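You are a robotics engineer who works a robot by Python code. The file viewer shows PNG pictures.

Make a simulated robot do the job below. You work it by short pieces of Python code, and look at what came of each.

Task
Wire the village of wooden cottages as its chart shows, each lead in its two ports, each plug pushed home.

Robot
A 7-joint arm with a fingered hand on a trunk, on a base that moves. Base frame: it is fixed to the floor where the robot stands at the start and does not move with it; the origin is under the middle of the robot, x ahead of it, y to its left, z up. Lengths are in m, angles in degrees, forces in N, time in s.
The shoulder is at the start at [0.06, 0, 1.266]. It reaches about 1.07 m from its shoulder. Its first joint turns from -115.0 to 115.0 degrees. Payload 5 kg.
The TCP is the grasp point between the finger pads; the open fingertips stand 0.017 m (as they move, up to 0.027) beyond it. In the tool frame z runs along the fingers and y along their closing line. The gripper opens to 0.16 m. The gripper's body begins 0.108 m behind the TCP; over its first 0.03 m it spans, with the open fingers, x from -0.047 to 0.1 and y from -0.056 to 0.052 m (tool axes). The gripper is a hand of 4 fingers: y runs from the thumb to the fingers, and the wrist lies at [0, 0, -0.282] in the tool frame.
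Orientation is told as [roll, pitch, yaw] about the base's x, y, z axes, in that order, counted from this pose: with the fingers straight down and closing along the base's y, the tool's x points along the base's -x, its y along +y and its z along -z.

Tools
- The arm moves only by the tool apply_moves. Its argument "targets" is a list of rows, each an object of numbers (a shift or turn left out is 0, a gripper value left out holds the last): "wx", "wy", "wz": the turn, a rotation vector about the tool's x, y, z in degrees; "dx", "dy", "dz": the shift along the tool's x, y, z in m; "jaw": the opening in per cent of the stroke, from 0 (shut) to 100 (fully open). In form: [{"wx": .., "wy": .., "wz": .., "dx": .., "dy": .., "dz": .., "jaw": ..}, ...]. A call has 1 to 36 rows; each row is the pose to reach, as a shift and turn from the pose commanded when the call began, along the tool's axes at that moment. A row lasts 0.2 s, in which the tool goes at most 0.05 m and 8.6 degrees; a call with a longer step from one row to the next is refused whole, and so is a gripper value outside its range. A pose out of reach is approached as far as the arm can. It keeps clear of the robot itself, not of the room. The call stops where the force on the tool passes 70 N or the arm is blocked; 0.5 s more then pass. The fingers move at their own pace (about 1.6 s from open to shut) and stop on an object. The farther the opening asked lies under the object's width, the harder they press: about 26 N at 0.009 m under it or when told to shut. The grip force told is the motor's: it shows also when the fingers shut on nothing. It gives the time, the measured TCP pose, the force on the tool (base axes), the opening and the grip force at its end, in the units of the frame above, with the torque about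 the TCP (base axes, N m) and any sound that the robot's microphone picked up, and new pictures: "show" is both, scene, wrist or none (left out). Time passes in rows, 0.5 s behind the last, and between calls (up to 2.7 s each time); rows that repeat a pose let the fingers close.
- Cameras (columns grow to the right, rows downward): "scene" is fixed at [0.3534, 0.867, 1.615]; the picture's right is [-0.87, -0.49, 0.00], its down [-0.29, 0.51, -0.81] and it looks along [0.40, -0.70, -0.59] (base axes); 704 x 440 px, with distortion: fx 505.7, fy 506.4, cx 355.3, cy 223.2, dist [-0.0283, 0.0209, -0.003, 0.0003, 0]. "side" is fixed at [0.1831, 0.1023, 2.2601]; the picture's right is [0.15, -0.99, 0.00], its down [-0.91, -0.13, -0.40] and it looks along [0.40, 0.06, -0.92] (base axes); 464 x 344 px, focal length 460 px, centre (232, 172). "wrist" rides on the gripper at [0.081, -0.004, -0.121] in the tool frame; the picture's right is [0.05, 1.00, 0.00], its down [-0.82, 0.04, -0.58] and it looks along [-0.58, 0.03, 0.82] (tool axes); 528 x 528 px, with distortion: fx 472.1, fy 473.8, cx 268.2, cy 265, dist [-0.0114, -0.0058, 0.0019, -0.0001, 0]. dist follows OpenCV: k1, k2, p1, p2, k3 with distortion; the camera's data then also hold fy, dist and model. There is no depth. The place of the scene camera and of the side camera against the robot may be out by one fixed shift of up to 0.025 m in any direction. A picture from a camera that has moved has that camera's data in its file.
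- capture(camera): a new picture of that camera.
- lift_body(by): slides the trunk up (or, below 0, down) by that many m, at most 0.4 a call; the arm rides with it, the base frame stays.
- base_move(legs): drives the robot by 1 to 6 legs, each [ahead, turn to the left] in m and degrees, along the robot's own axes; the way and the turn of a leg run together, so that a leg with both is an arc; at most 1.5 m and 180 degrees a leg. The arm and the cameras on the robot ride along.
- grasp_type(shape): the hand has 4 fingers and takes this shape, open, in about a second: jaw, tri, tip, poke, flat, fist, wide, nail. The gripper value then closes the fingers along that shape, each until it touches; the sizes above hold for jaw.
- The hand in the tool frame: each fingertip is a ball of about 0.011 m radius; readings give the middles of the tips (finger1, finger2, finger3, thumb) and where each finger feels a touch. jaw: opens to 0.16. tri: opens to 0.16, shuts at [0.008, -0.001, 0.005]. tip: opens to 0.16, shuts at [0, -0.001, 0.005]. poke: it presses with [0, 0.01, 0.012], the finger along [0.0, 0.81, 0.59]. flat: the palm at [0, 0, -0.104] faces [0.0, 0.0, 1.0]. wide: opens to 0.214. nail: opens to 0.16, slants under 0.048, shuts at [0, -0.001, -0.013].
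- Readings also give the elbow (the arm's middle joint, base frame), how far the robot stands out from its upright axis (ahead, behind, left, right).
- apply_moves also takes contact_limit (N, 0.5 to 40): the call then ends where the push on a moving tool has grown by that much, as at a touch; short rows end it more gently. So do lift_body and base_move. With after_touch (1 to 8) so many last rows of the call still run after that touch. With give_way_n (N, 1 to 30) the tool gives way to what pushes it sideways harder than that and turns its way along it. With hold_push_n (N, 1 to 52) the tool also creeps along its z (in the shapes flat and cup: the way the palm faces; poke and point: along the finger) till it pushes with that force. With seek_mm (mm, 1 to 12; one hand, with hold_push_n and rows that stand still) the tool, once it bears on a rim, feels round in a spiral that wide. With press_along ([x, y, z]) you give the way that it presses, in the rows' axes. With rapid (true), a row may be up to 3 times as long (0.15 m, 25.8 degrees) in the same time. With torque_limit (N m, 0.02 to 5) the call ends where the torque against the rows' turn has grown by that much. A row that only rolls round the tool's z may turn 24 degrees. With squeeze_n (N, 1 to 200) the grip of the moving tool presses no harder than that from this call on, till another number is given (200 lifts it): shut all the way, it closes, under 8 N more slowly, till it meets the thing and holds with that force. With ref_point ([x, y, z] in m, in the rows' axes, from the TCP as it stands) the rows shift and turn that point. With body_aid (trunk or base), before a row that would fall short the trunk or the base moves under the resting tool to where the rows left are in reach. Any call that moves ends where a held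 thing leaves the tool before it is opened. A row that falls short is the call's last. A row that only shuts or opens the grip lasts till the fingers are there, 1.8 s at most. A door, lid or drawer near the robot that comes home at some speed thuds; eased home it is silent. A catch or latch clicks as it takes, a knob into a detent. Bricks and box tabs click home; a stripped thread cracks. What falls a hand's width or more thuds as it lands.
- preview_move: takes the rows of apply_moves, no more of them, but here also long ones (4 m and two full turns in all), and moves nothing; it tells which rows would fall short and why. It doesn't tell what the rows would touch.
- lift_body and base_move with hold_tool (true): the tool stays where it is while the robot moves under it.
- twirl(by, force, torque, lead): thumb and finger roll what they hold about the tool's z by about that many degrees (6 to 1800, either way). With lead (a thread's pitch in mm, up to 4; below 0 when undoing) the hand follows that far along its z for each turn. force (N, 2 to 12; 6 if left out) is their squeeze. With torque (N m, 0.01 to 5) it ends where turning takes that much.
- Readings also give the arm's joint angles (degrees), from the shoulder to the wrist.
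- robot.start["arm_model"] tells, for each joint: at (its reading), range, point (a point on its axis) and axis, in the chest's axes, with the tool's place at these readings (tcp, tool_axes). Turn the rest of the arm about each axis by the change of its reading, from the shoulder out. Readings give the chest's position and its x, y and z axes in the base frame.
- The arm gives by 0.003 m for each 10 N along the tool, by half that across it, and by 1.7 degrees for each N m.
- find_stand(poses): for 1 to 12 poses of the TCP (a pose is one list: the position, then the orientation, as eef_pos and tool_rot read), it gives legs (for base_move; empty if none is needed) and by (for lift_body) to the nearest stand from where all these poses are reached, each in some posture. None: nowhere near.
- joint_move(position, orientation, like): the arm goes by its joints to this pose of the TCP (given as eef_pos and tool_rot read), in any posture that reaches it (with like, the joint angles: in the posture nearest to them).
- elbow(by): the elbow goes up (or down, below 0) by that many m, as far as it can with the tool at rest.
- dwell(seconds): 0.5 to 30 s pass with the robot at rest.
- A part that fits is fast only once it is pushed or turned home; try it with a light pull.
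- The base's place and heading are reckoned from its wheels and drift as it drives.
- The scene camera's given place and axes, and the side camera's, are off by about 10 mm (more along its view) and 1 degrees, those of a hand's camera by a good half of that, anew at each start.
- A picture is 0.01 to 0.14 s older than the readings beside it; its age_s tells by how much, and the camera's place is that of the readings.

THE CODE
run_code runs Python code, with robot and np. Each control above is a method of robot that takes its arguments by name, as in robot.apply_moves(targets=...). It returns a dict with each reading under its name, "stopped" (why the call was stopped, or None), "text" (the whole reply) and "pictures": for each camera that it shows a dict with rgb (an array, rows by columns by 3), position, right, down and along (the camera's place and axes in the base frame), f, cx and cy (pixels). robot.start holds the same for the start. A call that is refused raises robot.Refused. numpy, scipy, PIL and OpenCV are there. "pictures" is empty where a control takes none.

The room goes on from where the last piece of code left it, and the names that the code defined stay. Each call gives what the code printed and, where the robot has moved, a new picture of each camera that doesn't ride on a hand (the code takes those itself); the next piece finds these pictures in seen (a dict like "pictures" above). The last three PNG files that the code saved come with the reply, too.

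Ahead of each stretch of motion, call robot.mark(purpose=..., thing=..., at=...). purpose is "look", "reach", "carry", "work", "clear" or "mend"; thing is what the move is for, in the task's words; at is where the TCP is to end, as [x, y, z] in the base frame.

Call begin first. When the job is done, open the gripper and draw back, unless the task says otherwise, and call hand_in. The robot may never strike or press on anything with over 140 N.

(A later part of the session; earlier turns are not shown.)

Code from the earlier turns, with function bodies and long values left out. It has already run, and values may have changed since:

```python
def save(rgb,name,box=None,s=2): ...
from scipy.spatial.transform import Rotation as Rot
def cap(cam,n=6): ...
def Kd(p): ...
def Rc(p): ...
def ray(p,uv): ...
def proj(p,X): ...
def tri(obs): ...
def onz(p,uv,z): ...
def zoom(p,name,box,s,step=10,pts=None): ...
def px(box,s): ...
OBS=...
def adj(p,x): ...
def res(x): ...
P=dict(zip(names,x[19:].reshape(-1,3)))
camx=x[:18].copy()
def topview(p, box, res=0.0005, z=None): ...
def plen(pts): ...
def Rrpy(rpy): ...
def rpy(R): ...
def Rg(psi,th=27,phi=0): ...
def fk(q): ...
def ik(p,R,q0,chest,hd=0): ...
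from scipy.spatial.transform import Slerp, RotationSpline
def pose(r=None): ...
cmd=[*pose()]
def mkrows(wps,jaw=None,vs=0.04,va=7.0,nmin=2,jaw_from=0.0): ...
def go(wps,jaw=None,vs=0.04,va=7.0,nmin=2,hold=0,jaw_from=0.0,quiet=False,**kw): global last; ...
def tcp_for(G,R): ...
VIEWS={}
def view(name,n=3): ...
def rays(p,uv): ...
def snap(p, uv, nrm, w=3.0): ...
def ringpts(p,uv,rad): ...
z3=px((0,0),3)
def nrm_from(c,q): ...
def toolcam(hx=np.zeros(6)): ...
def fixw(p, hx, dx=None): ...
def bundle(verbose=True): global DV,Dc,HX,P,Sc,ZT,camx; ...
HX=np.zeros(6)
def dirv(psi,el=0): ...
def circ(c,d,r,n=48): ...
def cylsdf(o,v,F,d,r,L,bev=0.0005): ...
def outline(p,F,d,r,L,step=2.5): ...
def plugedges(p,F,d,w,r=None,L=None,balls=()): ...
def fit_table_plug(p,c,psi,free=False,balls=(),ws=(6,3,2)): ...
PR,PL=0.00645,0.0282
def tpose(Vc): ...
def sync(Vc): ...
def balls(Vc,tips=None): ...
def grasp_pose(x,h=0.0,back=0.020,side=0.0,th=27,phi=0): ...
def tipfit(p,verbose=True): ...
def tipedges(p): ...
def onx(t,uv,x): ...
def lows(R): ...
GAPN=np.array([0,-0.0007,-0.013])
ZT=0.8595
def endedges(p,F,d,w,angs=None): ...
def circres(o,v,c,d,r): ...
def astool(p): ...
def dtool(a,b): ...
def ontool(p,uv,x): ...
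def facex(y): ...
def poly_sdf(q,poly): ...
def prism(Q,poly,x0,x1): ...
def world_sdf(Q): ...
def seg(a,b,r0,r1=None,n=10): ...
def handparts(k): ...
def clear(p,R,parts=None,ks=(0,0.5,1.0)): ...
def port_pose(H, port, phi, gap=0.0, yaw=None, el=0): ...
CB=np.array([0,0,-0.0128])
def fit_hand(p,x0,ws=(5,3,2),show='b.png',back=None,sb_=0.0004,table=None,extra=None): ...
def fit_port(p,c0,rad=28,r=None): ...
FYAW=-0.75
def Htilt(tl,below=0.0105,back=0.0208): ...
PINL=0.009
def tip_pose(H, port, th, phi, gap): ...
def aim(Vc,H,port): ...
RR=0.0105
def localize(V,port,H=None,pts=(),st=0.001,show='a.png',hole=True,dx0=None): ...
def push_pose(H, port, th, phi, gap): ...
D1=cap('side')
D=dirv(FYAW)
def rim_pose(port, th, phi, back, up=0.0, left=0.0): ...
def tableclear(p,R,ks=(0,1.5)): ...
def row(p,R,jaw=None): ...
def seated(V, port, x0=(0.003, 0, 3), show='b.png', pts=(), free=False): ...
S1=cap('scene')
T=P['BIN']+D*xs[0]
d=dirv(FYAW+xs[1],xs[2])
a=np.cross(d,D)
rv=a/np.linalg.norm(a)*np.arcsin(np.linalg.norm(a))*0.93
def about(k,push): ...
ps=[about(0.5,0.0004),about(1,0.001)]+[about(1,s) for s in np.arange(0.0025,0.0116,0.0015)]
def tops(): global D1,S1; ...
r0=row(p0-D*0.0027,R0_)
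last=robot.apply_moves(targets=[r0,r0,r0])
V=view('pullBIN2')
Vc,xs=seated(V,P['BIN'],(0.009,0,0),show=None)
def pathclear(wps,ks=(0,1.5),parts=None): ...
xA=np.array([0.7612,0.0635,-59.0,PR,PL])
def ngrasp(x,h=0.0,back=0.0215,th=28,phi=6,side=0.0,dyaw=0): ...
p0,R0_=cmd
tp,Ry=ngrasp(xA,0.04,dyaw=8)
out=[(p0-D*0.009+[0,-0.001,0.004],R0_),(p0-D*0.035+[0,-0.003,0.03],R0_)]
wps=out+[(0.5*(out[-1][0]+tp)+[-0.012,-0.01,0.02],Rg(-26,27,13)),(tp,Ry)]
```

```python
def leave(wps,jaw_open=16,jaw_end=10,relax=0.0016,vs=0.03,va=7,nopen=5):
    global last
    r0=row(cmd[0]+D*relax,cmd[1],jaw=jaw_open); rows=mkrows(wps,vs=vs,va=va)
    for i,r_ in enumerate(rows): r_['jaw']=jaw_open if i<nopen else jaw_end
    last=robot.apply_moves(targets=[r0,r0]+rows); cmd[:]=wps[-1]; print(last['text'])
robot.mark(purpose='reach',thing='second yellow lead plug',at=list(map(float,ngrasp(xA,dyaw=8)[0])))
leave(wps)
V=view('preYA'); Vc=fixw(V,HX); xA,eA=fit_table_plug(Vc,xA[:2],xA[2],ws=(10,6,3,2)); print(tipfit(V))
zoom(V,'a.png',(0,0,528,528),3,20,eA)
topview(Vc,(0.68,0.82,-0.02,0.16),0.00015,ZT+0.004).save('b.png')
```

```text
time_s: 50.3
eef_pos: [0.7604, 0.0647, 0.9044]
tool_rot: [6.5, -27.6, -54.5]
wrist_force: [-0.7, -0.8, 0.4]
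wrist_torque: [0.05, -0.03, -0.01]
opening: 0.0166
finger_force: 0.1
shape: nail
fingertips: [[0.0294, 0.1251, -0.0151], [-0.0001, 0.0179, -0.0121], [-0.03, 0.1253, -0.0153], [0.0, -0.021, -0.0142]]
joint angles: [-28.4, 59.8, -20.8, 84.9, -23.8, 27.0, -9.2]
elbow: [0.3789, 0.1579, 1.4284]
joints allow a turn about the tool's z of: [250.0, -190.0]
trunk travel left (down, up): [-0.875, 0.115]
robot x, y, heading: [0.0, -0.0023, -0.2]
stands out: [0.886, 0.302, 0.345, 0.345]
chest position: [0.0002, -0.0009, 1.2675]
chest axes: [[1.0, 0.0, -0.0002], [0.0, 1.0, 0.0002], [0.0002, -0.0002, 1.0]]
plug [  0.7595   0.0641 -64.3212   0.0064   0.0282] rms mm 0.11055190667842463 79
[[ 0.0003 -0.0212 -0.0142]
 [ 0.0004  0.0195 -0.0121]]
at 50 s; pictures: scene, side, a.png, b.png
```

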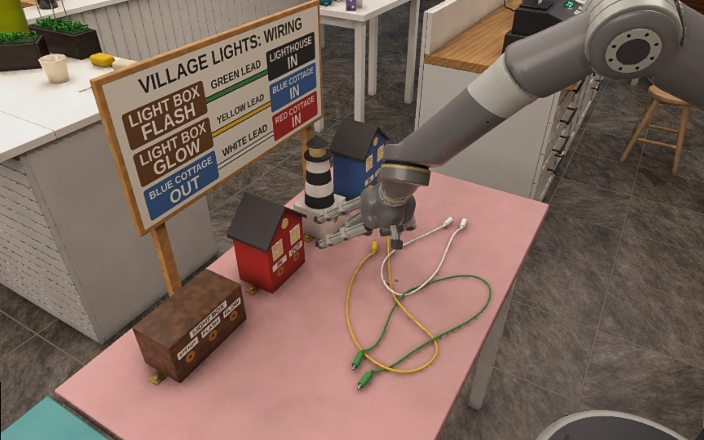

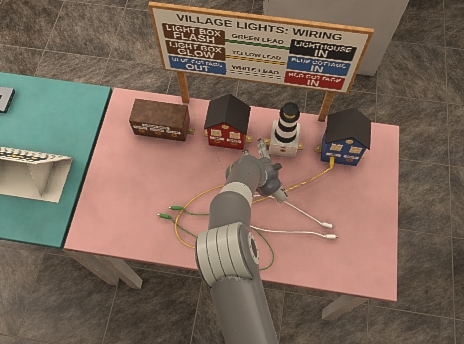

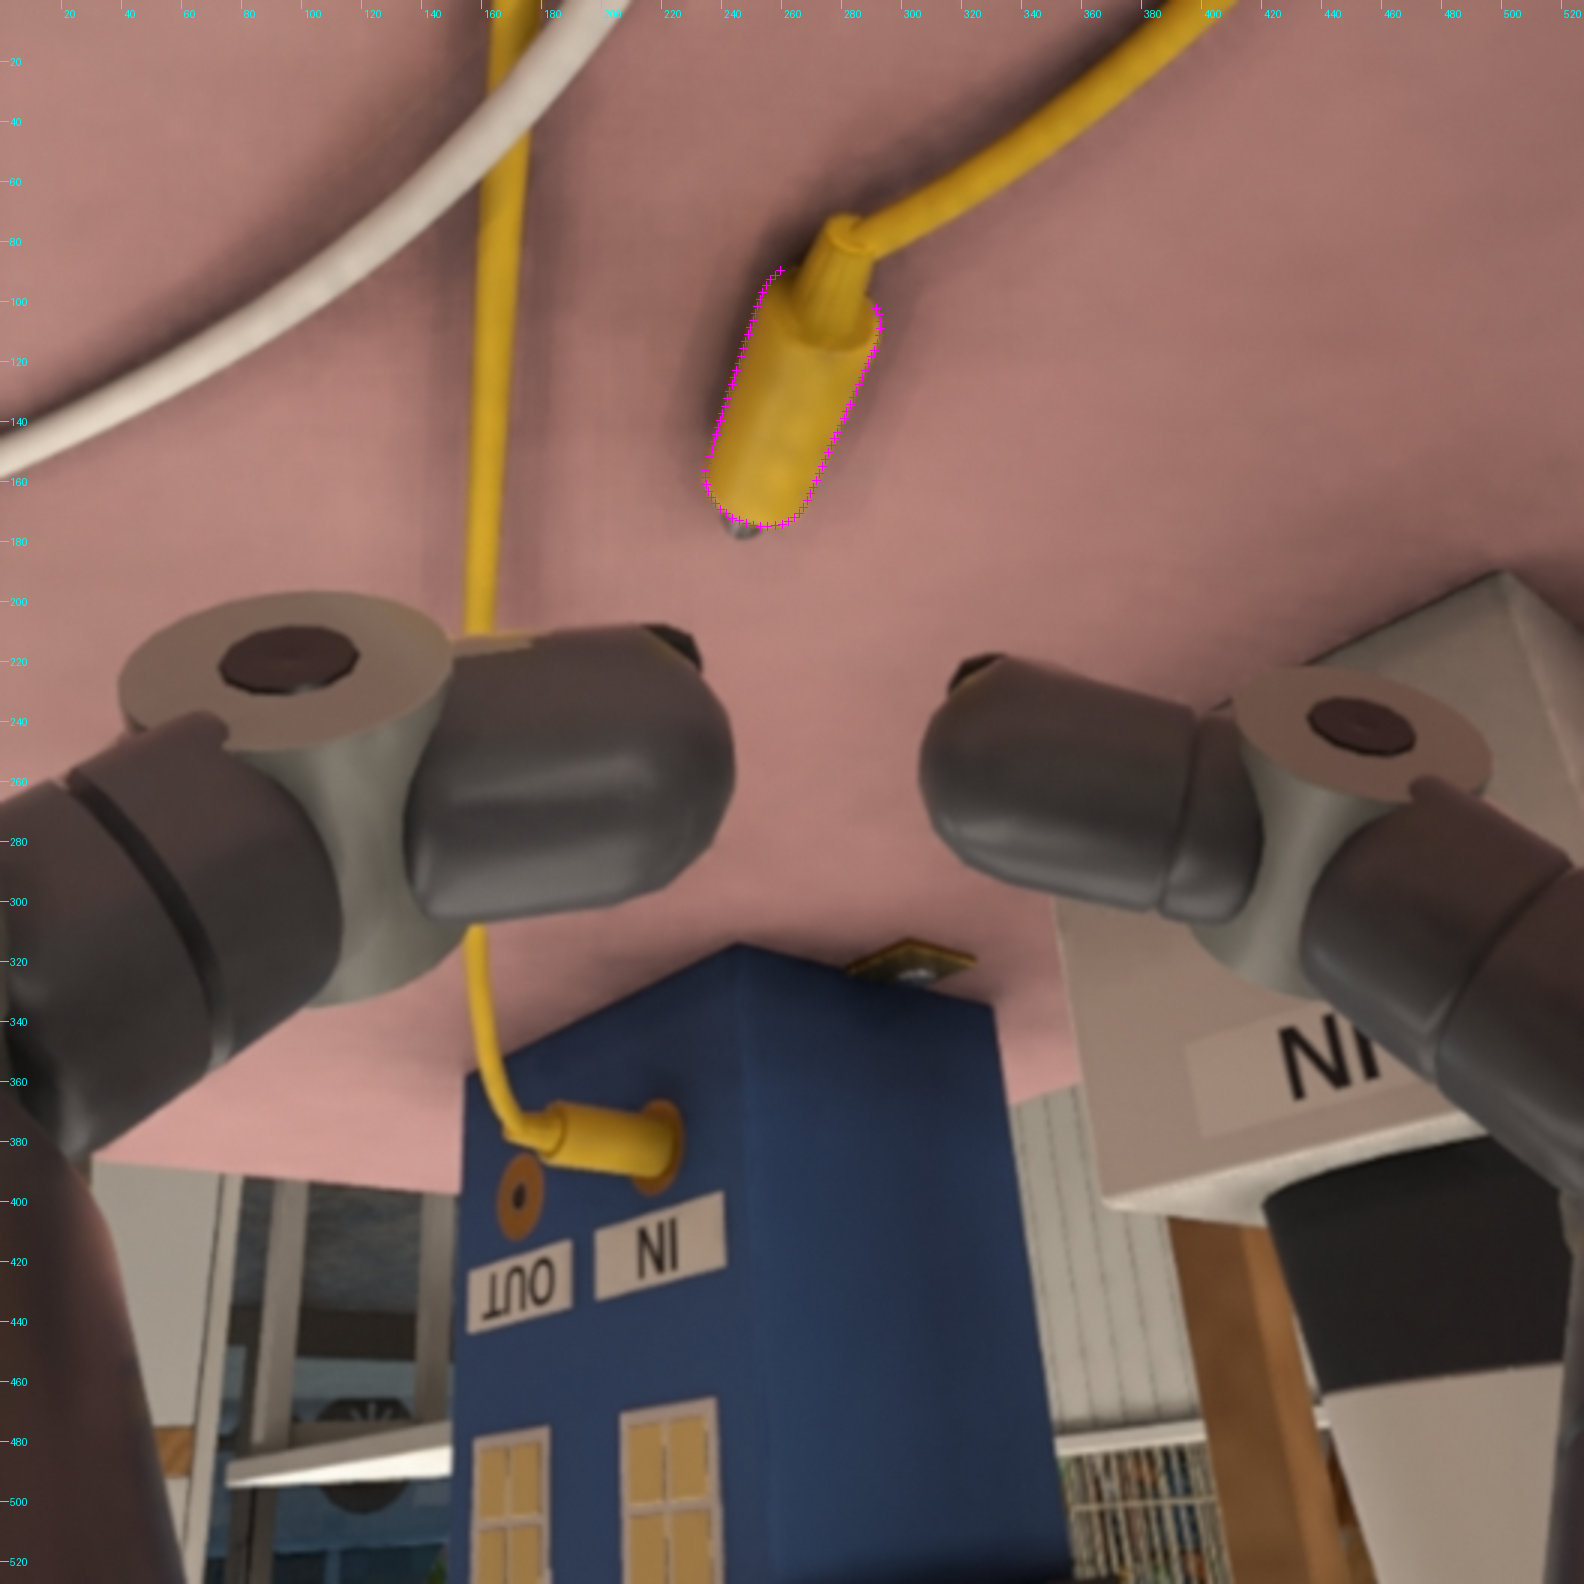

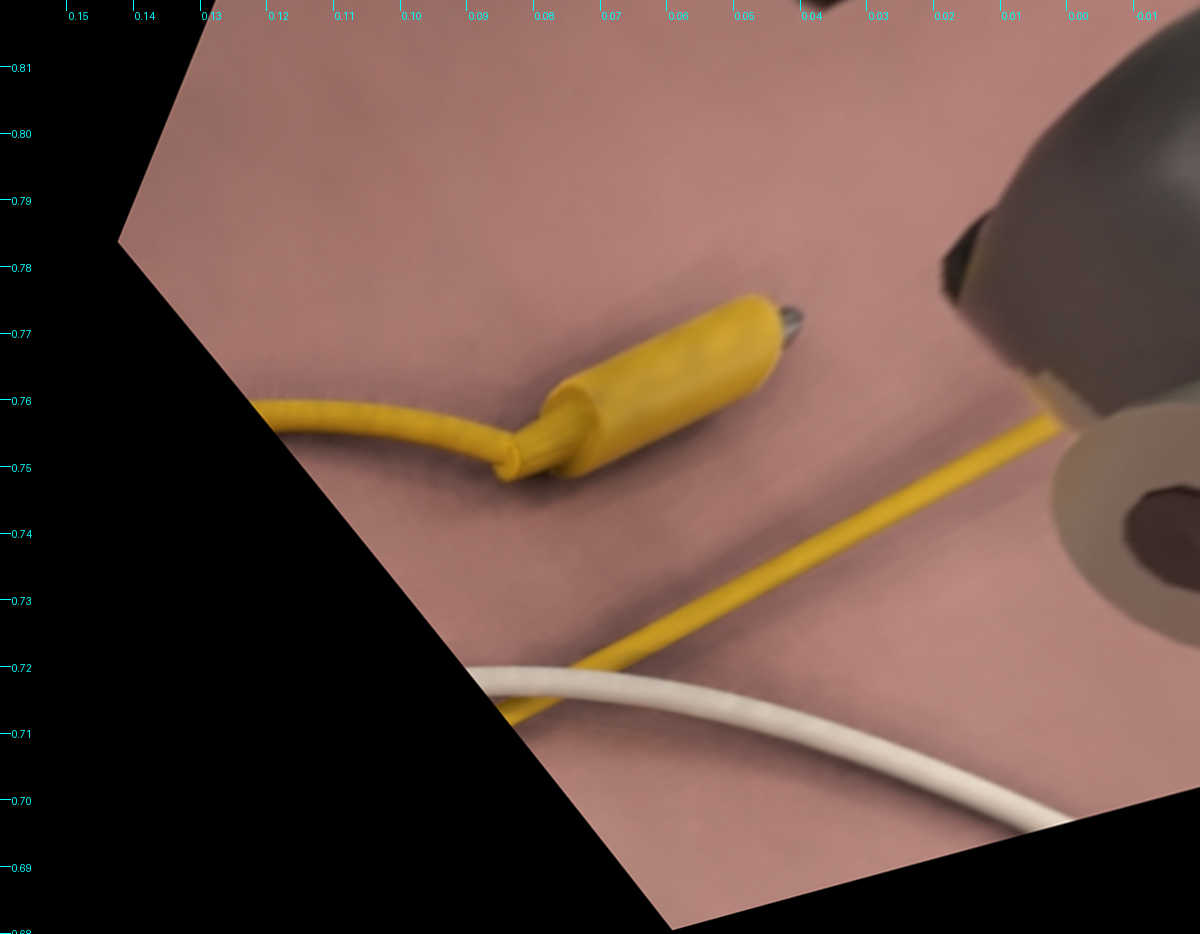

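```python
def setgap(V):
    global GAPN
    tf=tipfit(V); GAPN=np.array([0,(tf[0,1]+0.013+tf[1,1]-0.011)/2,-0.013])
def descend(x,name,**kw):
    global V,Vc
    tp,Ry=ngrasp(x,0,**kw); print(tp,[clear(tp,Ry,ks=(k,)) for k in(0,0.7,1.5)])
    h0=cmd[0][2]-tp[2]; hs=[h for h in(0.03,0.022,0.015,0.010,0.007,0.0045,0.0025,0.001,-0.0005,-0.002,-0.0035) if h<h0-0.006]
    rows=[]
    for i,h in enumerate(hs):
        k=min(1,(i+1)/2); R=Slerp([0,1],Rot.from_matrix([cmd[1],Ry]))(k).as_matrix(); p=cmd[0]*(1-k)+tp*k; p[2]=tp[2]+h; rows.append(row(p,R))
    global last
    last=robot.apply_moves(targets=rows,contact_limit=3); print(last['text'])
    V=view(name); Vc=fixw(V,HX); print('over the planned height mm',(tpose(Vc)[0]-tp)*1000)
sync(Vc); setgap(V)
descend(xA,'tYA',back=0.023,dyaw=8.8)
xA2,eA=fit_table_plug(Vc,xA[:2],xA[2],True,balls(Vc,tipfit(V)[[1,1,0,0]]))
p,R=tpose(Vc); d=R.T@dirv(xA2[2]); F=R.T@(np.array([xA2[0],xA2[1],ZT+PR])-p)+d*PL/2; print(F,'back',(F-CB)@d,'below',np.cross(d,F-CB)[1],'side',(F-d*((F-CB)@d))[1])
zoom(V,'a.png',(60,130,500,360),3,10,eA)
```

```text
[0.7592 0.0672 0.864 ] [(np.float64(8.8), 'f3-lh0'), (np.float64(2.5), 'f3-lh0.7'), (np.float64(7.3), 'f3-lh1.5')]
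time_s: 53.7
eef_pos: [0.7608, 0.0658, 0.8641]
tool_rot: [6.5, -27.6, -58.6]
wrist_force: [-1.0, 0.0, 2.6]
wrist_torque: [0.0, 0.06, 0.04]
opening: 0.016
finger_force: 0.0
shape: nail
fingertips: [[0.0294, 0.1251, -0.0151], [-0.0001, 0.0179, -0.0121], [-0.03, 0.1253, -0.0153], [0.0, -0.021, -0.0142]]
joint angles: [-29.1, 65.7, -21.7, 80.7, -22.2, 27.7, -4.9]
elbow: [0.3895, 0.1658, 1.3911]
joints allow a turn about the tool's z of: [240.0, -190.0]
trunk travel left (down, up): [-0.877, 0.113]
robot x, y, heading: [0.0, -0.0023, -0.2]
stands out: [0.89, 0.302, 0.345, 0.345]
chest position: [-0.0002, -0.0006, 1.2675]
chest axes: [[1.0, 0.0, 0.0002], [0.0, 1.0, -0.0001], [-0.0002, 0.0001, 1.0]]
stopped in row 11: the force on the tool changed by as much as was asked; the commanded pose now lies on the row's line, as far along as the tool got
over the planned height mm [ 1.824  -0.4718  0.3823]
plug [  0.7601   0.0662 -61.5226   0.0065   0.039 ] rms mm 0.23663800300561422 72
[-0.0132 -0.0024  0.0047] back 0.019893273475947434 below 0.009452966292147468 side -0.0002977175631190465
at 54 s; pictures: scene, side, a.png
```

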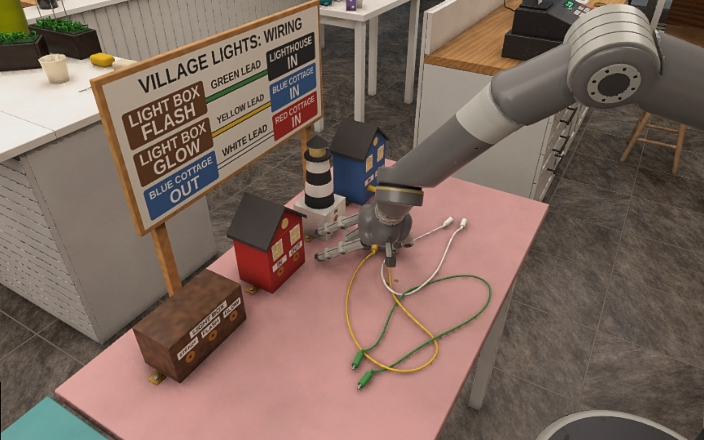

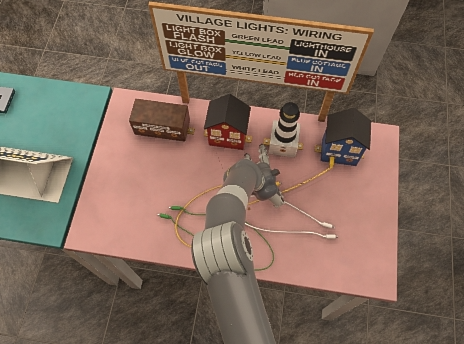

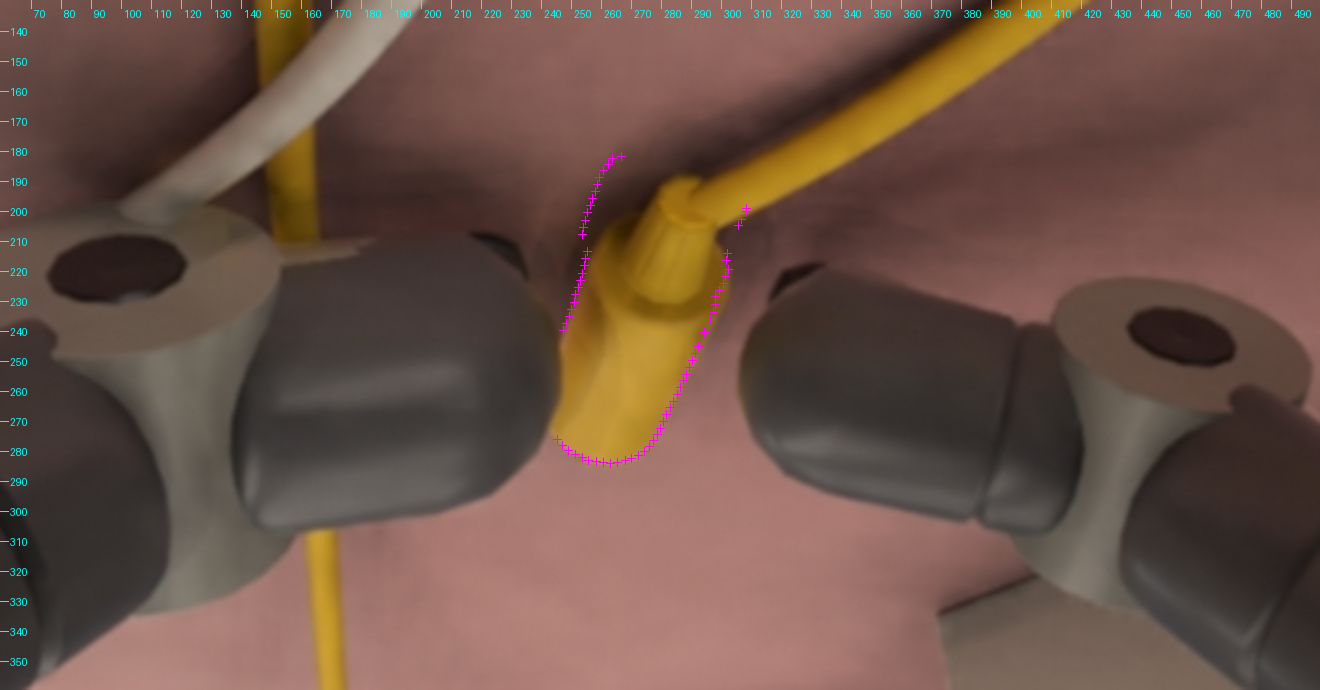

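```python
def pinch(name,jaw=2.0,sq=8):
    global last,V,Vc
    sync(Vc); dn=list(map(float,cmd[1].T@np.array([0,0,-1.])))
    last=robot.apply_moves(targets=[dict(jaw=jaw),dict(jaw=jaw)],squeeze_n=sq,hold_push_n=4,press_along=dn); print(last['text'])
    V=view(name); Vc=fixw(V,HX); sync(Vc)
pinch('gYA')
Hg=fit_hand(V,Htilt(28,0.008,0.0215),ws=(7,5,3,2),table=tpose(Vc))
Hp=Htilt(24,0.0098,(Hg[:3]-CB)@dtool(*Hg[3:])+0.001)
tp,Rp=tip_pose(Hp,P['GLOW'],24,45,0.010)
p0,R0_=cmd
wps=[(p0+[-0.002,0.001,0.014],R0_),(p0+[-0.006,0.015,0.045],Rg(-48,27,9)),(np.array([0.782,0.20,0.92]),Rg(-18,25,24)),(np.array([0.805,0.36,0.912]),Rg(-3,24,41)),(tp-D*0.012+[0,-0.003,0.002],Rp),(tp,Rp)]
print(pathclear(wps)); print(robot.preview_move(targets=mkrows(wps,vs=0.03))['text'])
print(ik(tp,Rp,np.array(last['joint angles']),np.array([0,0,1.2668])))
```

```text
time_s: 55.3
eef_pos: [0.763, 0.0671, 0.8639]
tool_rot: [7.6, -27.5, -58.8]
wrist_force: [0.5, 0.1, 5.0]
mean force: [0.72, 0.22, 4.65]
wrist_torque: [0.3, -0.26, -0.01]
opening: 0.0053
finger_force: 7.5
shape: nail
fingertips: [[0.0299, 0.1139, -0.005], [-0.0003, 0.0131, -0.0128], [-0.0303, 0.1058, -0.0005], [0.0004, -0.0161, -0.0136]]
touch: [[0.0345, 0.1122, 0.0022], [0.0006, 0.0052, -0.0036], -, [-0.0026, -0.0067, -0.0026]]
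joint angles: [-29.1, 65.5, -21.7, 81.2, -21.9, 26.5, -4.4]
elbow: [0.3865, 0.1646, 1.396]
joints allow a turn about the tool's z of: [240.0, -190.0]
trunk travel left (down, up): [-0.877, 0.113]
robot x, y, heading: [0.0, -0.0023, -0.2]
stands out: [0.881, 0.302, 0.345, 0.345]
chest position: [-0.0002, -0.0006, 1.2675]
chest axes: [[1.0, 0.0001, 0.0002], [-0.0001, 1.0, -0.0001], [-0.0002, 0.0001, 1.0]]
held [-0.0178 -0.0016  0.0075 27.7096 -2.5623] n 24 10 rms 0.61 back 25.3 below 9.6
((5.2, 'f3-lh1.5', -9.6), -9.6, (11.5, 'f3-box1.5', 11.5))
every row is in reach
fingertips at the last pose, as now bent (base frame): [[0.81, 0.507, 0.966], [0.833, 0.423, 0.908], [0.867, 0.488, 0.974], [0.832, 0.401, 0.889]]
(array([-27.9918,  78.0367, -16.5912,  55.4674, -72.5933, -41.4233,  61.5814]), np.float64(0.001131539337095128))
at 55 s; pictures: scene, side, b.png
```

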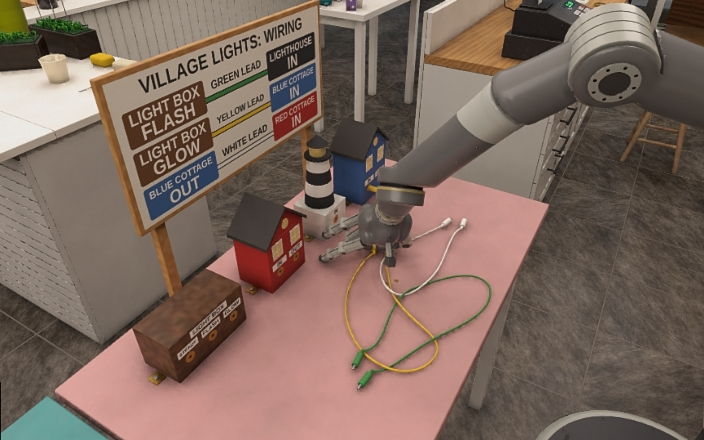

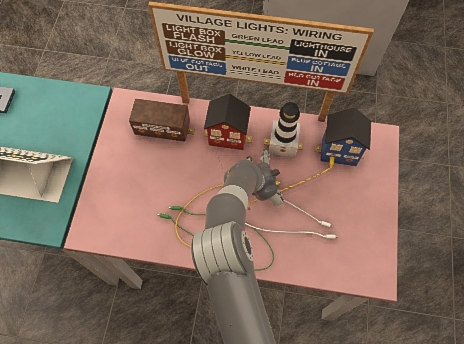

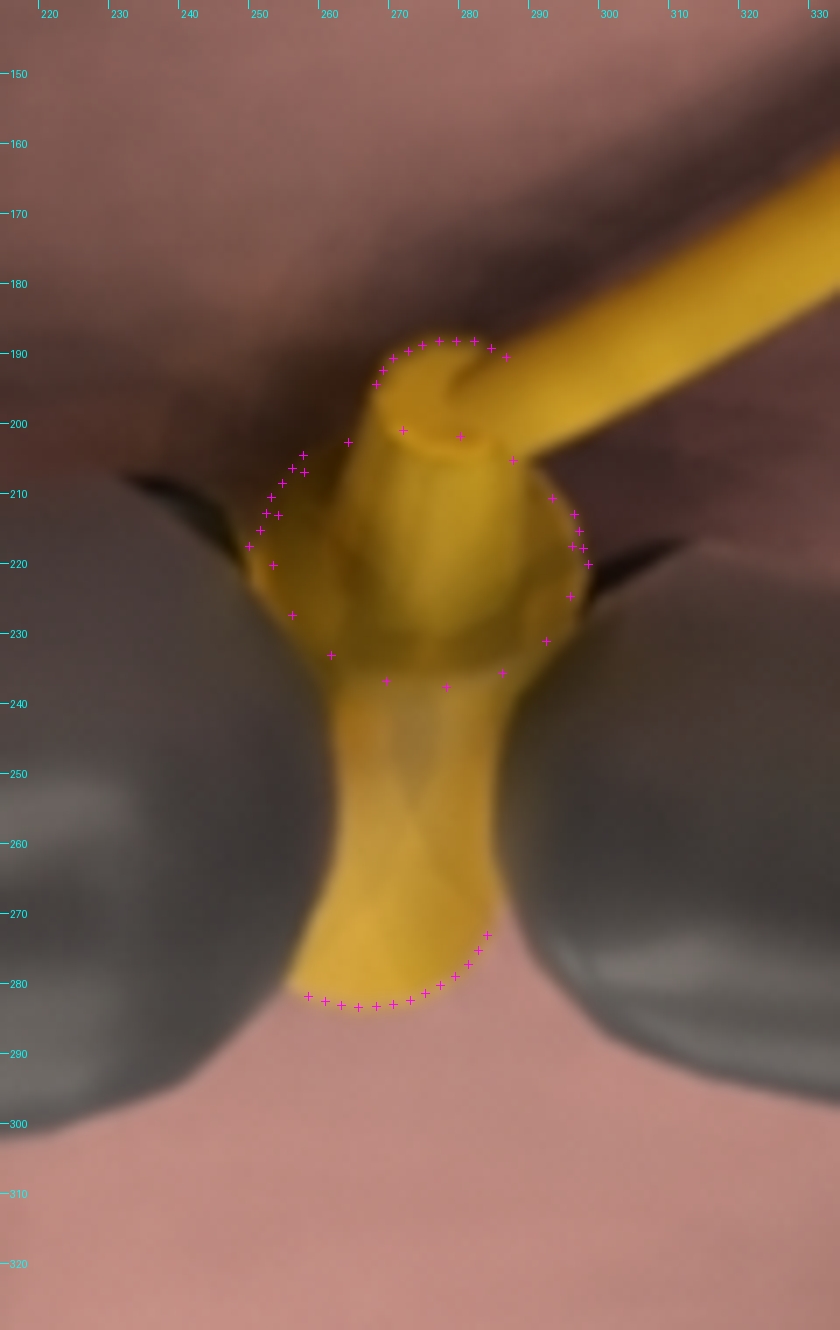

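```python
Hp=Htilt(24,0.0098,0.024); Hp[4]=-2
tp,Rp=tip_pose(Hp,P['GLOW'],24,44,0.010)
wps[-2:]=[(tp-D*0.012+[0,-0.003,0.002],Rp),(tp,Rp)]
robot.mark(purpose='carry',thing='yellow lead plug to light box GLOW',at=list(map(float,tp+D*0.01)))
rows=[row(p0+[0,0,0.005],R0_)]+mkrows(wps,vs=0.028,va=6)[1:]
last=robot.apply_moves(targets=rows); print(last['text'])
V=view('preGLOW'); Vc=fixw(V,HX); print(tpose(Vc)[0]-tp)
H=fit_hand(V,Hp,ws=(8,5,3,2),back=0.024,sb_=0.0006)
zoom(V,'a.png',(0,0,528,528),3,20,proj(Vc,np.r_[circ(P['GLOW'],D,RR,16),circ(P['FLASH'],D,RR,16)]))
```

```text
time_s: 60.1
eef_pos: [0.8404, 0.4203, 0.8915]
tool_rot: [45.8, -16.8, -16.5]
wrist_force: [0.3, 0.6, -0.3]
wrist_torque: [0.01, 0.01, 0.0]
opening: 0.005
finger_force: 5.7
shape: nail
fingertips: [[0.0303, 0.0979, 0.003], [-0.0003, 0.0131, -0.0128], [-0.0309, 0.0989, 0.0037], [0.0004, -0.0161, -0.0136]]
touch: [-, [0.0055, 0.006, -0.0022], -, [0.0044, -0.0075, -0.0017]]
joint angles: [3.0, 91.7, 58.7, 51.9, -47.5, 22.8, -64.8]
elbow: [0.4463, 0.0142, 1.2374]
joints allow a turn about the tool's z of: [300.0, -110.0]
trunk travel left (down, up): [-0.877, 0.113]
robot x, y, heading: [0.0, -0.0023, -0.2]
stands out: [0.884, 0.302, 0.519, 0.345]
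chest position: [0.0002, -0.0005, 1.2675]
chest axes: [[1.0, 0.0, -0.0002], [0.0, 1.0, -0.0002], [0.0002, 0.0002, 1.0]]
[ 0.0032 -0.0002 -0.0085]
held [-0.0187  0.0001  0.0023 15.5701  0.9833] n 28 10 rms 1.52 back 22.1 below 9.5
at 60 s; pictures: scene, side, b.png, a.png
```

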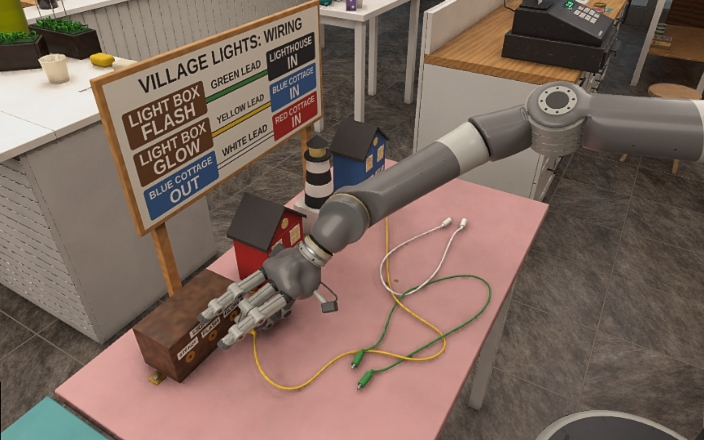

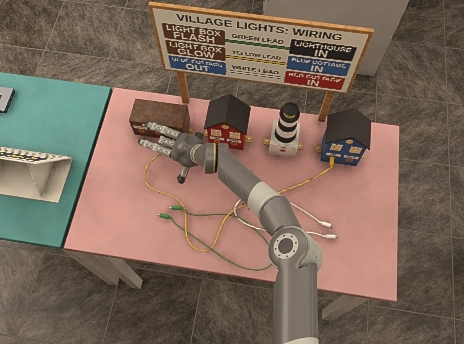

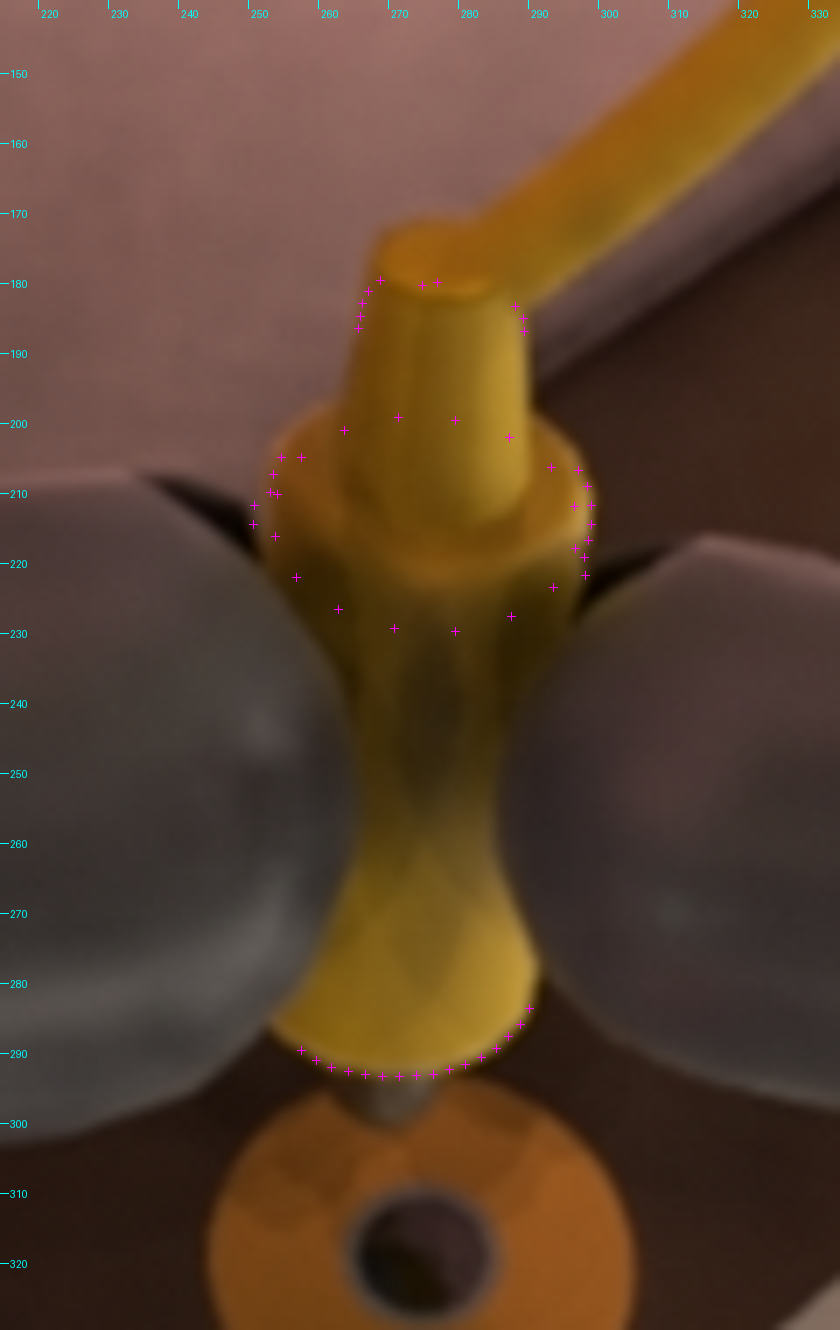

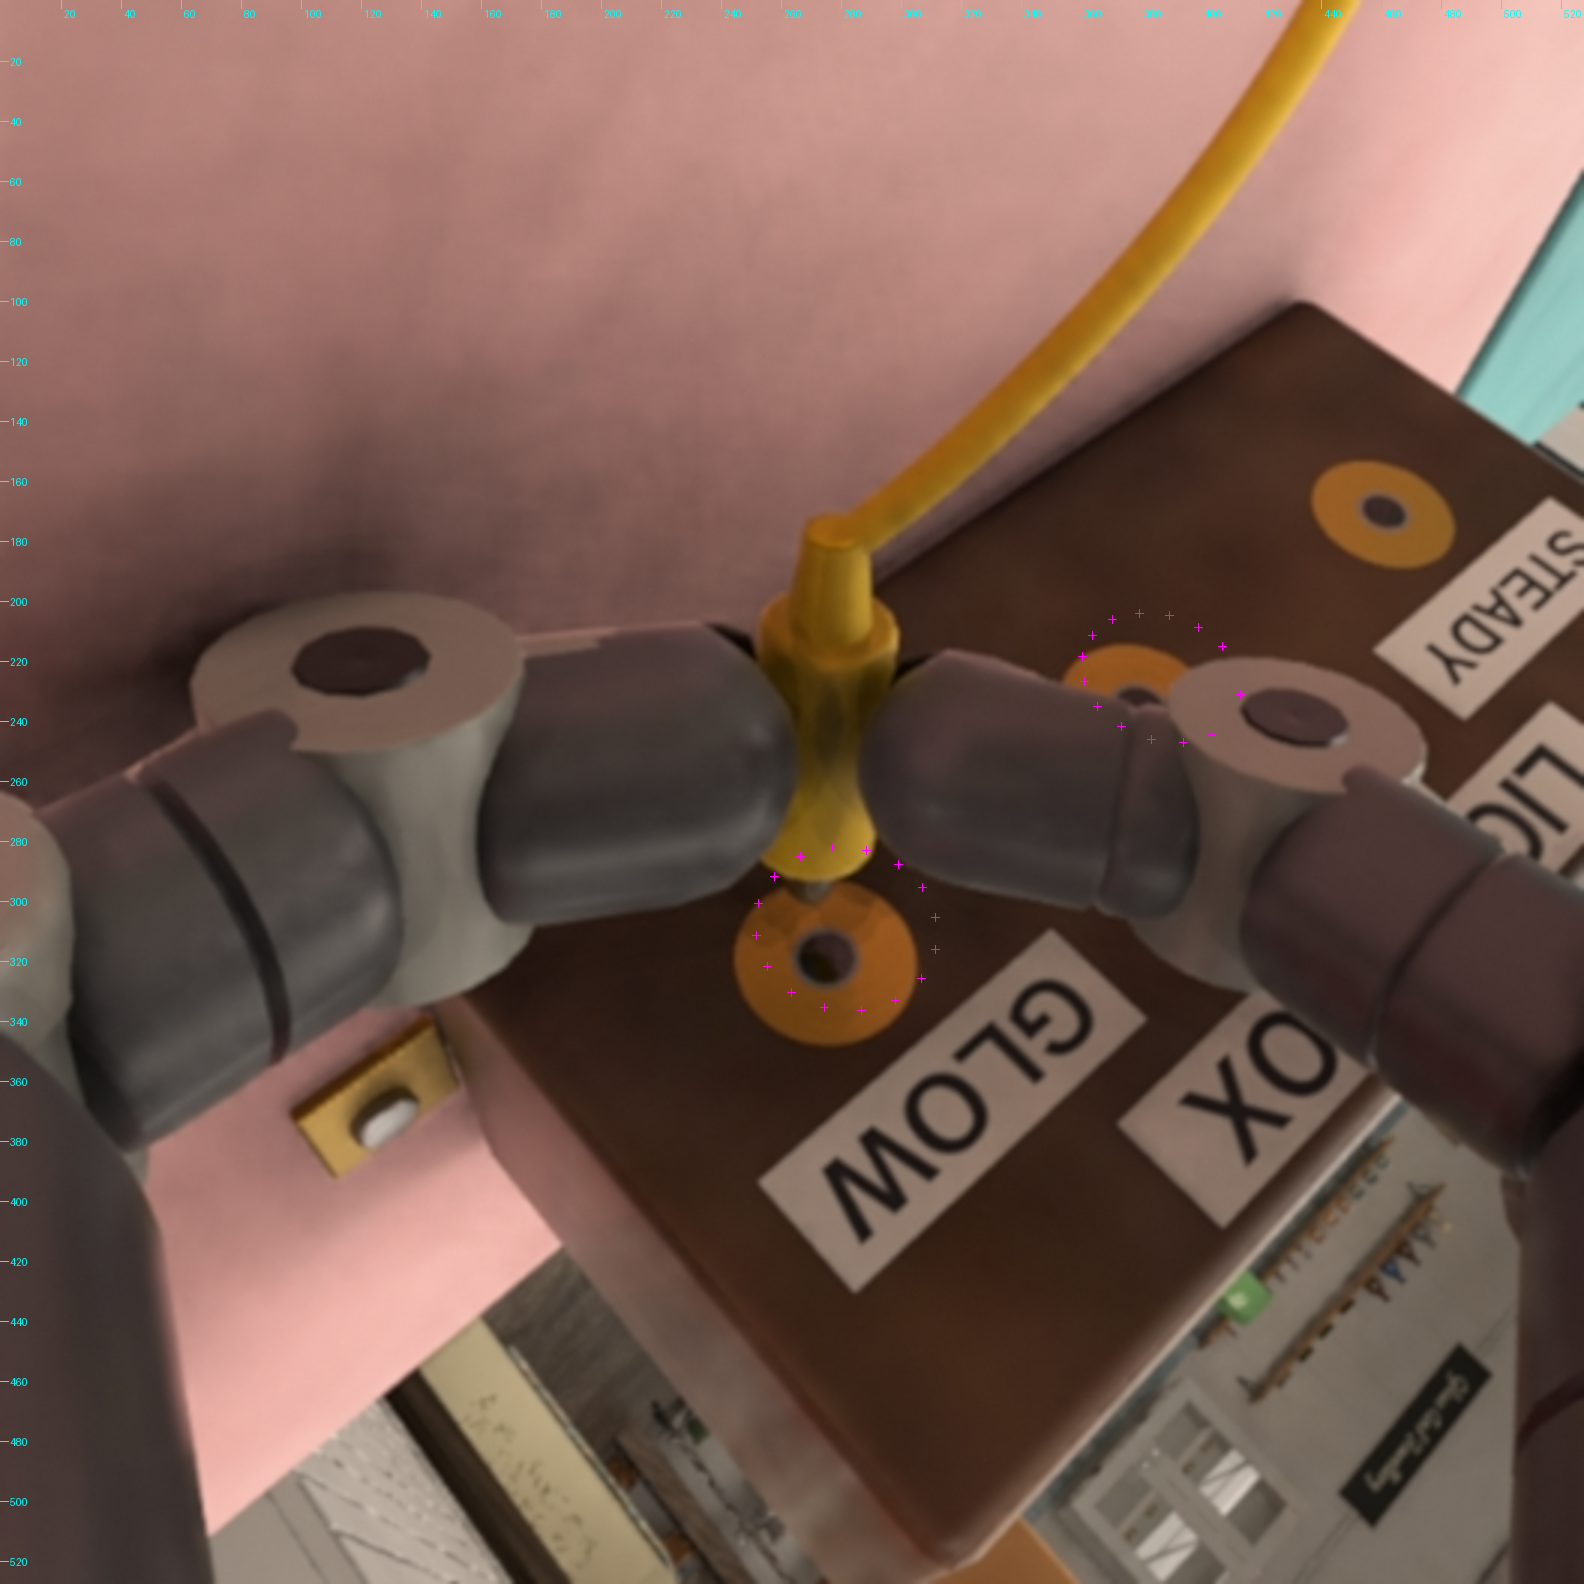

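```python
def find_hand(V,back,sb_=0.0006,show='b.png',tilts=(26,20,14,8,2)):
    import io,contextlib
    best=None
    for tl in tilts:
        f=io.StringIO()
        try:
            with contextlib.redirect_stdout(f): h=fit_hand(V,Htilt(tl,0.010,back),ws=(8,5,3,2),back=back,sb_=sb_,show=None)
        except Exception as e: continue
        s=f.getvalue(); rms=float(s.split('rms')[1].split()[0]); n=sum(map(int,s.split(' n ')[1].split()[:2]))
        if best is None or rms/n<best[0]: best=(rms/n,h)
    return fit_hand(V,best[1],ws=(3,2),back=back,sb_=sb_,show=show)
H=find_hand(V,0.024); Hf=fit_hand(V,H,show=None)
t=astool(V); d=dtool(*H[3:]); print([(l,proj(t,circ(H[:3]+d*l,d,0.0024))[:,1].max().round(1)) for l in(0.008,0.009,0.01)])
VIEWS['preGLOW']=V
OBS['GLOW']['preGLOW']=ringpts(V,z3(826,960),28)[1]+[0,-1.0]
OBS['STEADY']['preGLOW']=ringpts(V,z3(1383,513),22)[1]
def find_port(V,uv,H=None):
    # the ring's middle in the base frame as this picture has it, by its known size
    Vc=fixw(V,HX); o,v=ray(Vc,uv); c=o+v*((facex(o[1]+v[1]*0.16)-o[0])/v[0])
    q=localize(V,c,H,st=0.004,show=None); return c-(q['position']-Vc['position'])
cG=find_port(V,z3(826,958),H); cS=find_port(V,z3(1383,513),H); print(cG,cG-P['GLOW'],cS,cS-P['STEADY'],cS-cG)
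print(onz(Vc,z3(1303,298),ZT),P['t_boxL'])
```

```text
held [-0.0197  0.      0.0028  8.594   0.2558] n 34 10 rms 0.91 back 21.8 below 12.5
held [-0.0195  0.      0.0025  8.4112  0.2518] n 34 10 rms 0.57 back 21.5 below 12.3
[(0.008, np.float64(301.6)), (0.009, np.float64(303.7)), (0.01, np.float64(305.7))]
view shift mm [-2.06 -0.65  0.52] [0. 0. 0.] n 42 rms 0.09 []
view shift mm [-2.74 -3.03  0.8 ] [0. 0. 0.] n 48 rms 0.11 []
[0.8779 0.4156 0.8999] [ 0.0018 -0.0039  0.001 ] [0.8794 0.5267 0.8996] [ 0.002  -0.0052  0.0008] [ 0.0015  0.1111 -0.0003]
[0.8846 0.5625 0.8597] [0.8808 0.5639 0.8596]
at 60 s; pictures: b.png
```

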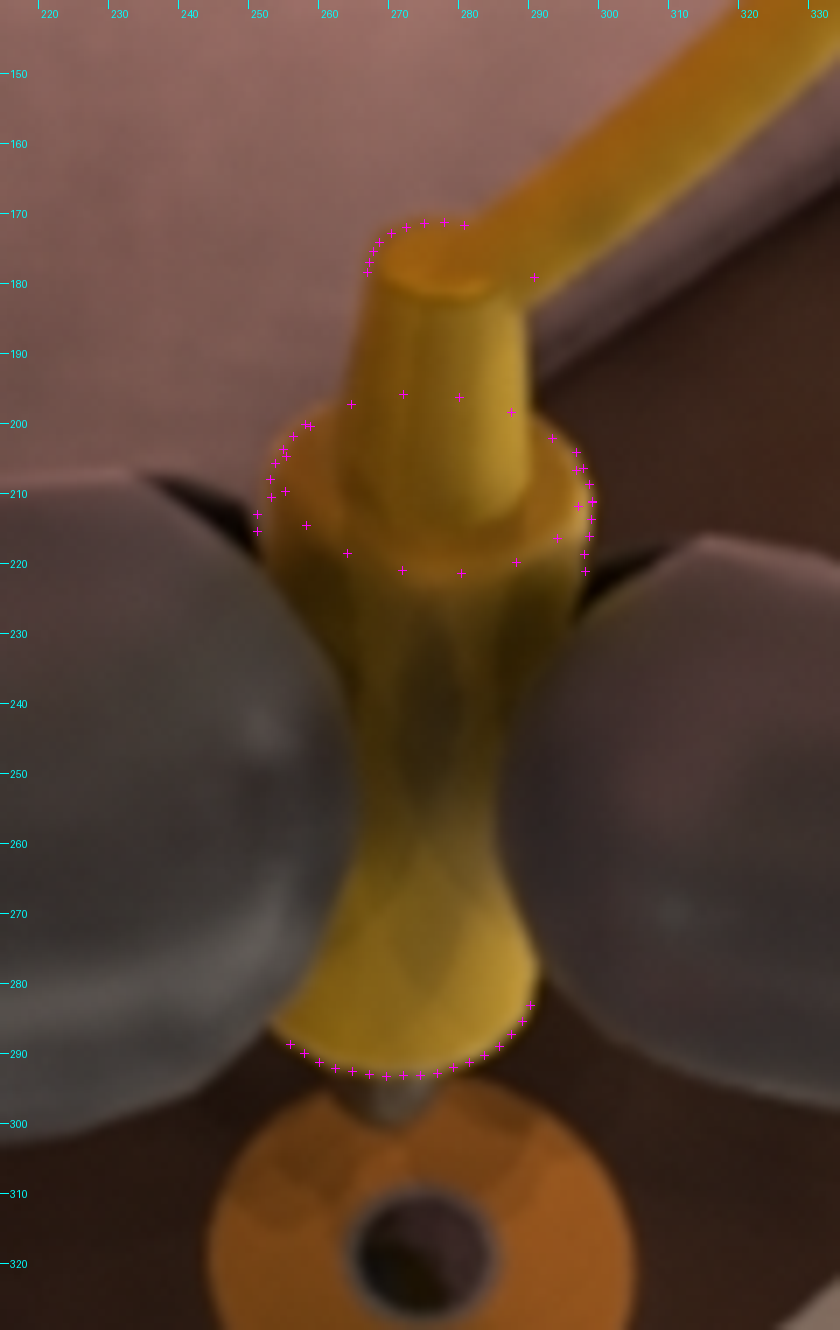

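```python
P0={k:v.copy() for k,v in P.items()}
P['GLOW']=cG.copy(); P['STEADY']=cS.copy(); P['FLASH']=0.5*(cG+cS)
P['RIN']=P0['RIN']+[0.001,-0.0028,0.0007]; P['ROUT']=P0['ROUT']+[0.001,-0.0024,0.0006]; P['LIN']=P0['LIN']+[0.0005,-0.0012,0.0003]
def world_sdf(Q):
    o={}
    for nm,y0,y1,ze,zp in(('blue',-0.1974,-0.0793,0.998,1.061),('red',0.182,0.3015,0.983,1.046)):
        m=(y0+y1)/2; o[nm]=prism(Q,[(y0,0.85),(y1,0.85),(y1,ze),(m,zp-.005),(y0,ze)],0.001,0.09)
        o[nm+'roof']=np.minimum(prism(Q,[(m,zp-.009),(y1+.004,ze-.007),(y1+.009,ze-.001),(m,zp)],-0.006,0.1),prism(Q,[(y0-.009,ze-.001),(y0-.004,ze-.007),(m,zp-.009),(m,zp)],-0.006,0.1))
    o['lh']=prism(Q,[(0.006,.85),(0.097,.85),(0.097,.935),(0.006,.935)],0.001,0.09)
    o['tower']=np.maximum(np.hypot(Q[:,0]-0.917,Q[:,1]-0.052)-0.034,Q[:,2]-1.11)
    o['box']=prism(Q,[(0.384,.85),(0.560,.85),(0.560,.951),(0.384,.951)],0.002,0.09)
    return o
H=0.5*(H+Hf); Vc=fixw(V,HX); sync(Vc); aim(Vc,H,P['GLOW']); print(tableclear(*cmd))
for th in(9,12,15,18):
    print(th,[(ph,*map(str,clear(*tip_pose(H,P['GLOW'],th,ph,-0.004),ks=(1.3,1.5))),float(tableclear(*tip_pose(H,P['GLOW'],th,ph,-0.004)))) for ph in(36,40,44,48)])
```

```text
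pin tip - port (in, left, up) mm [-8.67  0.36 -4.27] yaw off -9.4 elev 11.1
4.6
9 [(36, '-12.1', 'palm-redroof1.3', 21.0), (40, '-11.8', 'palm-redroof1.3', 17.9), (44, '-11.4', 'palm-redroof1.3', 14.8), (48, '-11.1', 'palm-redroof1.3', 11.7)]
12 [(36, '-8.3', 'palm-redroof1.3', 19.6), (40, '-8.7', 'palm-redroof1.3', 16.6), (44, '-9.0', 'palm-redroof1.3', 13.5), (48, '-9.3', 'palm-redroof1.3', 10.6)]
15 [(36, '-6.9', 'f3-box1.5', 18.2), (40, '-5.2', 'palm-redroof1.3', 15.2), (44, '-5.8', 'palm-redroof1.3', 12.2), (48, '-6.4', 'palm-redroof1.3', 9.4)]
18 [(36, '-6.6', 'f3-box1.5', 16.7), (40, '-1.8', 'palm-redroof1.3', 13.8), (44, '-2.6', 'palm-redroof1.3', 10.9), (48, '-3.4', 'palm-redroof1.3', 8.1)]
at 60 s; pictures: none, as the robot has not moved
```

```python
def entry_pose(H,port,th,phi,depth,tl=None,yaw=0):
    # hand tilted th and rolled phi; plug at tilt tl in the pinch; pin tip 'depth' inside the port
    tl=H[3] if tl is None else tl; d0=dtool(*H[3:]); bk=(H[:3]-CB)@d0; Cc=H[:3]-d0*bk; d=dtool(tl,H[4])
    R=Rg(FYAW+yaw,th,phi); up=R@np.array([-np.sin(np.radians(th)),0,-np.cos(np.radians(th))]); R=Rot.from_rotvec(-up*np.radians(H[4])).as_matrix()@R
    return np.array(port)+D*depth-R@(Cc+d*(bk+PINL)),R
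for th,tl,dep in((20,8.5,0),(20,8.5,0.0015),(22,8.5,0.0015),(22,15,0.003),(23,23,0.004),(25,25,0.004)):
    print(th,tl,dep,[(ph,*map(str,clear(*entry_pose(H,P['GLOW'],th,ph,dep,tl),ks=(1.3,1.5))),float(tableclear(*entry_pose(H,P['GLOW'],th,ph,dep,tl)))) for ph in(42,45,48)])
print([(th,ph,*map(str,clear(*rim_pose(P['GLOW'],th,ph,0.021),ks=(0,1.5))),float(tableclear(*rim_pose(P['GLOW'],th,ph,0.027,-0.0015)))) for th in(30,36) for ph in(40,43,46)])
```

```text
20 8.5 0 [(42, '1.0', 'f3-box1.5', 11.5), (45, '4.6', 'f3-box1.5', 9.4), (48, '8.1', 'f3-box1.5', 7.4)]
20 8.5 0.0015 [(42, '1.0', 'f3-box1.5', 11.5), (45, '4.6', 'f3-box1.5', 9.4), (48, '8.1', 'f3-box1.5', 7.4)]
22 8.5 0.0015 [(42, '1.1', 'f3-box1.5', 10.6), (45, '4.7', 'f3-box1.5', 8.5), (48, '8.1', 'f3-box1.5', 6.6)]
22 15 0.003 [(42, '3.6', 'f3-box1.5', 13.1), (45, '7.1', 'f3-box1.5', 11.0), (48, '10.4', 'f3-box1.5', 8.8)]
23 23 0.004 [(42, '6.8', 'f3-box1.5', 15.8), (45, '10.1', 'f3-box1.5', 13.5), (48, '13.3', 'f3-box1.5', 11.3)]
25 25 0.004 [(42, '7.6', 'f3-box1.5', 15.6), (45, '10.9', 'f3-box1.5', 13.3), (48, '14.0', 'f3-box1.5', 11.1)]
[(30, 40, '-1.1', 'f3-box1.5', 6.4), (30, 43, '2.7', 'f3-box1.5', 4.6), (30, 46, '6.3', 'f3-box1.5', 2.8), (36, 40, '1.7', 'f3-box1.5', 5.9), (36, 43, '5.3', 'f3-box1.5', 4.1), (36, 46, '8.8', 'f3-box1.5', 2.3)]
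at 60 s; pictures: none, as the robot has not moved
```

```python
def aim(Vc,H,port):
    p,R=tpose(Vc); d=R@dtool(*H[3:]); T=p+R@H[:3]+PINL*d; e=Rot.from_euler('z',-FYAW,degrees=True).apply(T-port)*1000
    print('pin tip - port (in, left, up) mm',e.round(2),'yaw off',round(np.degrees(np.arctan2(d[1],d[0]))-FYAW,1),'elev',round(np.degrees(np.arcsin(d[2])),1)); return e
tp,Rp=entry_pose(H,P['GLOW'],19,46,-0.003); print(clear(tp,Rp,ks=(1.3,)),clear(*entry_pose(H,P['GLOW'],19,46,0.002),ks=(1.3,)))
go([(tp,Rp)],vs=0.006,va=4,quiet=True); print(last['wrist_force'],last['opening'],last['finger_force'])
V=view('nearGLOW'); H1=fit_hand(V,H,back=0.0218,sb_=0.0006); Vc=localize(V,P['GLOW'],H1,st=0.0015); aim(Vc,H1,P['GLOW'])
```

```text
(np.float64(10.1), 'f3-box1.3') (np.float64(10.1), 'f3-box1.3')
[-1.2, -1.3, 0.2] 0.005 5.2
held [-0.0183 -0.0002  0.0012 10.0108  0.3511] n 33 10 rms 0.57 back 20.5 below 10.6
view shift mm [ 0.15  0.94 -0.57] [ 0.  0. -0.] n 29 rms 0.09 []
pin tip - port (in, left, up) mm [-5.74  0.22  0.97] yaw off -6.3 elev 6.1
at 61 s; pictures: scene, side, b.png, a.png
```

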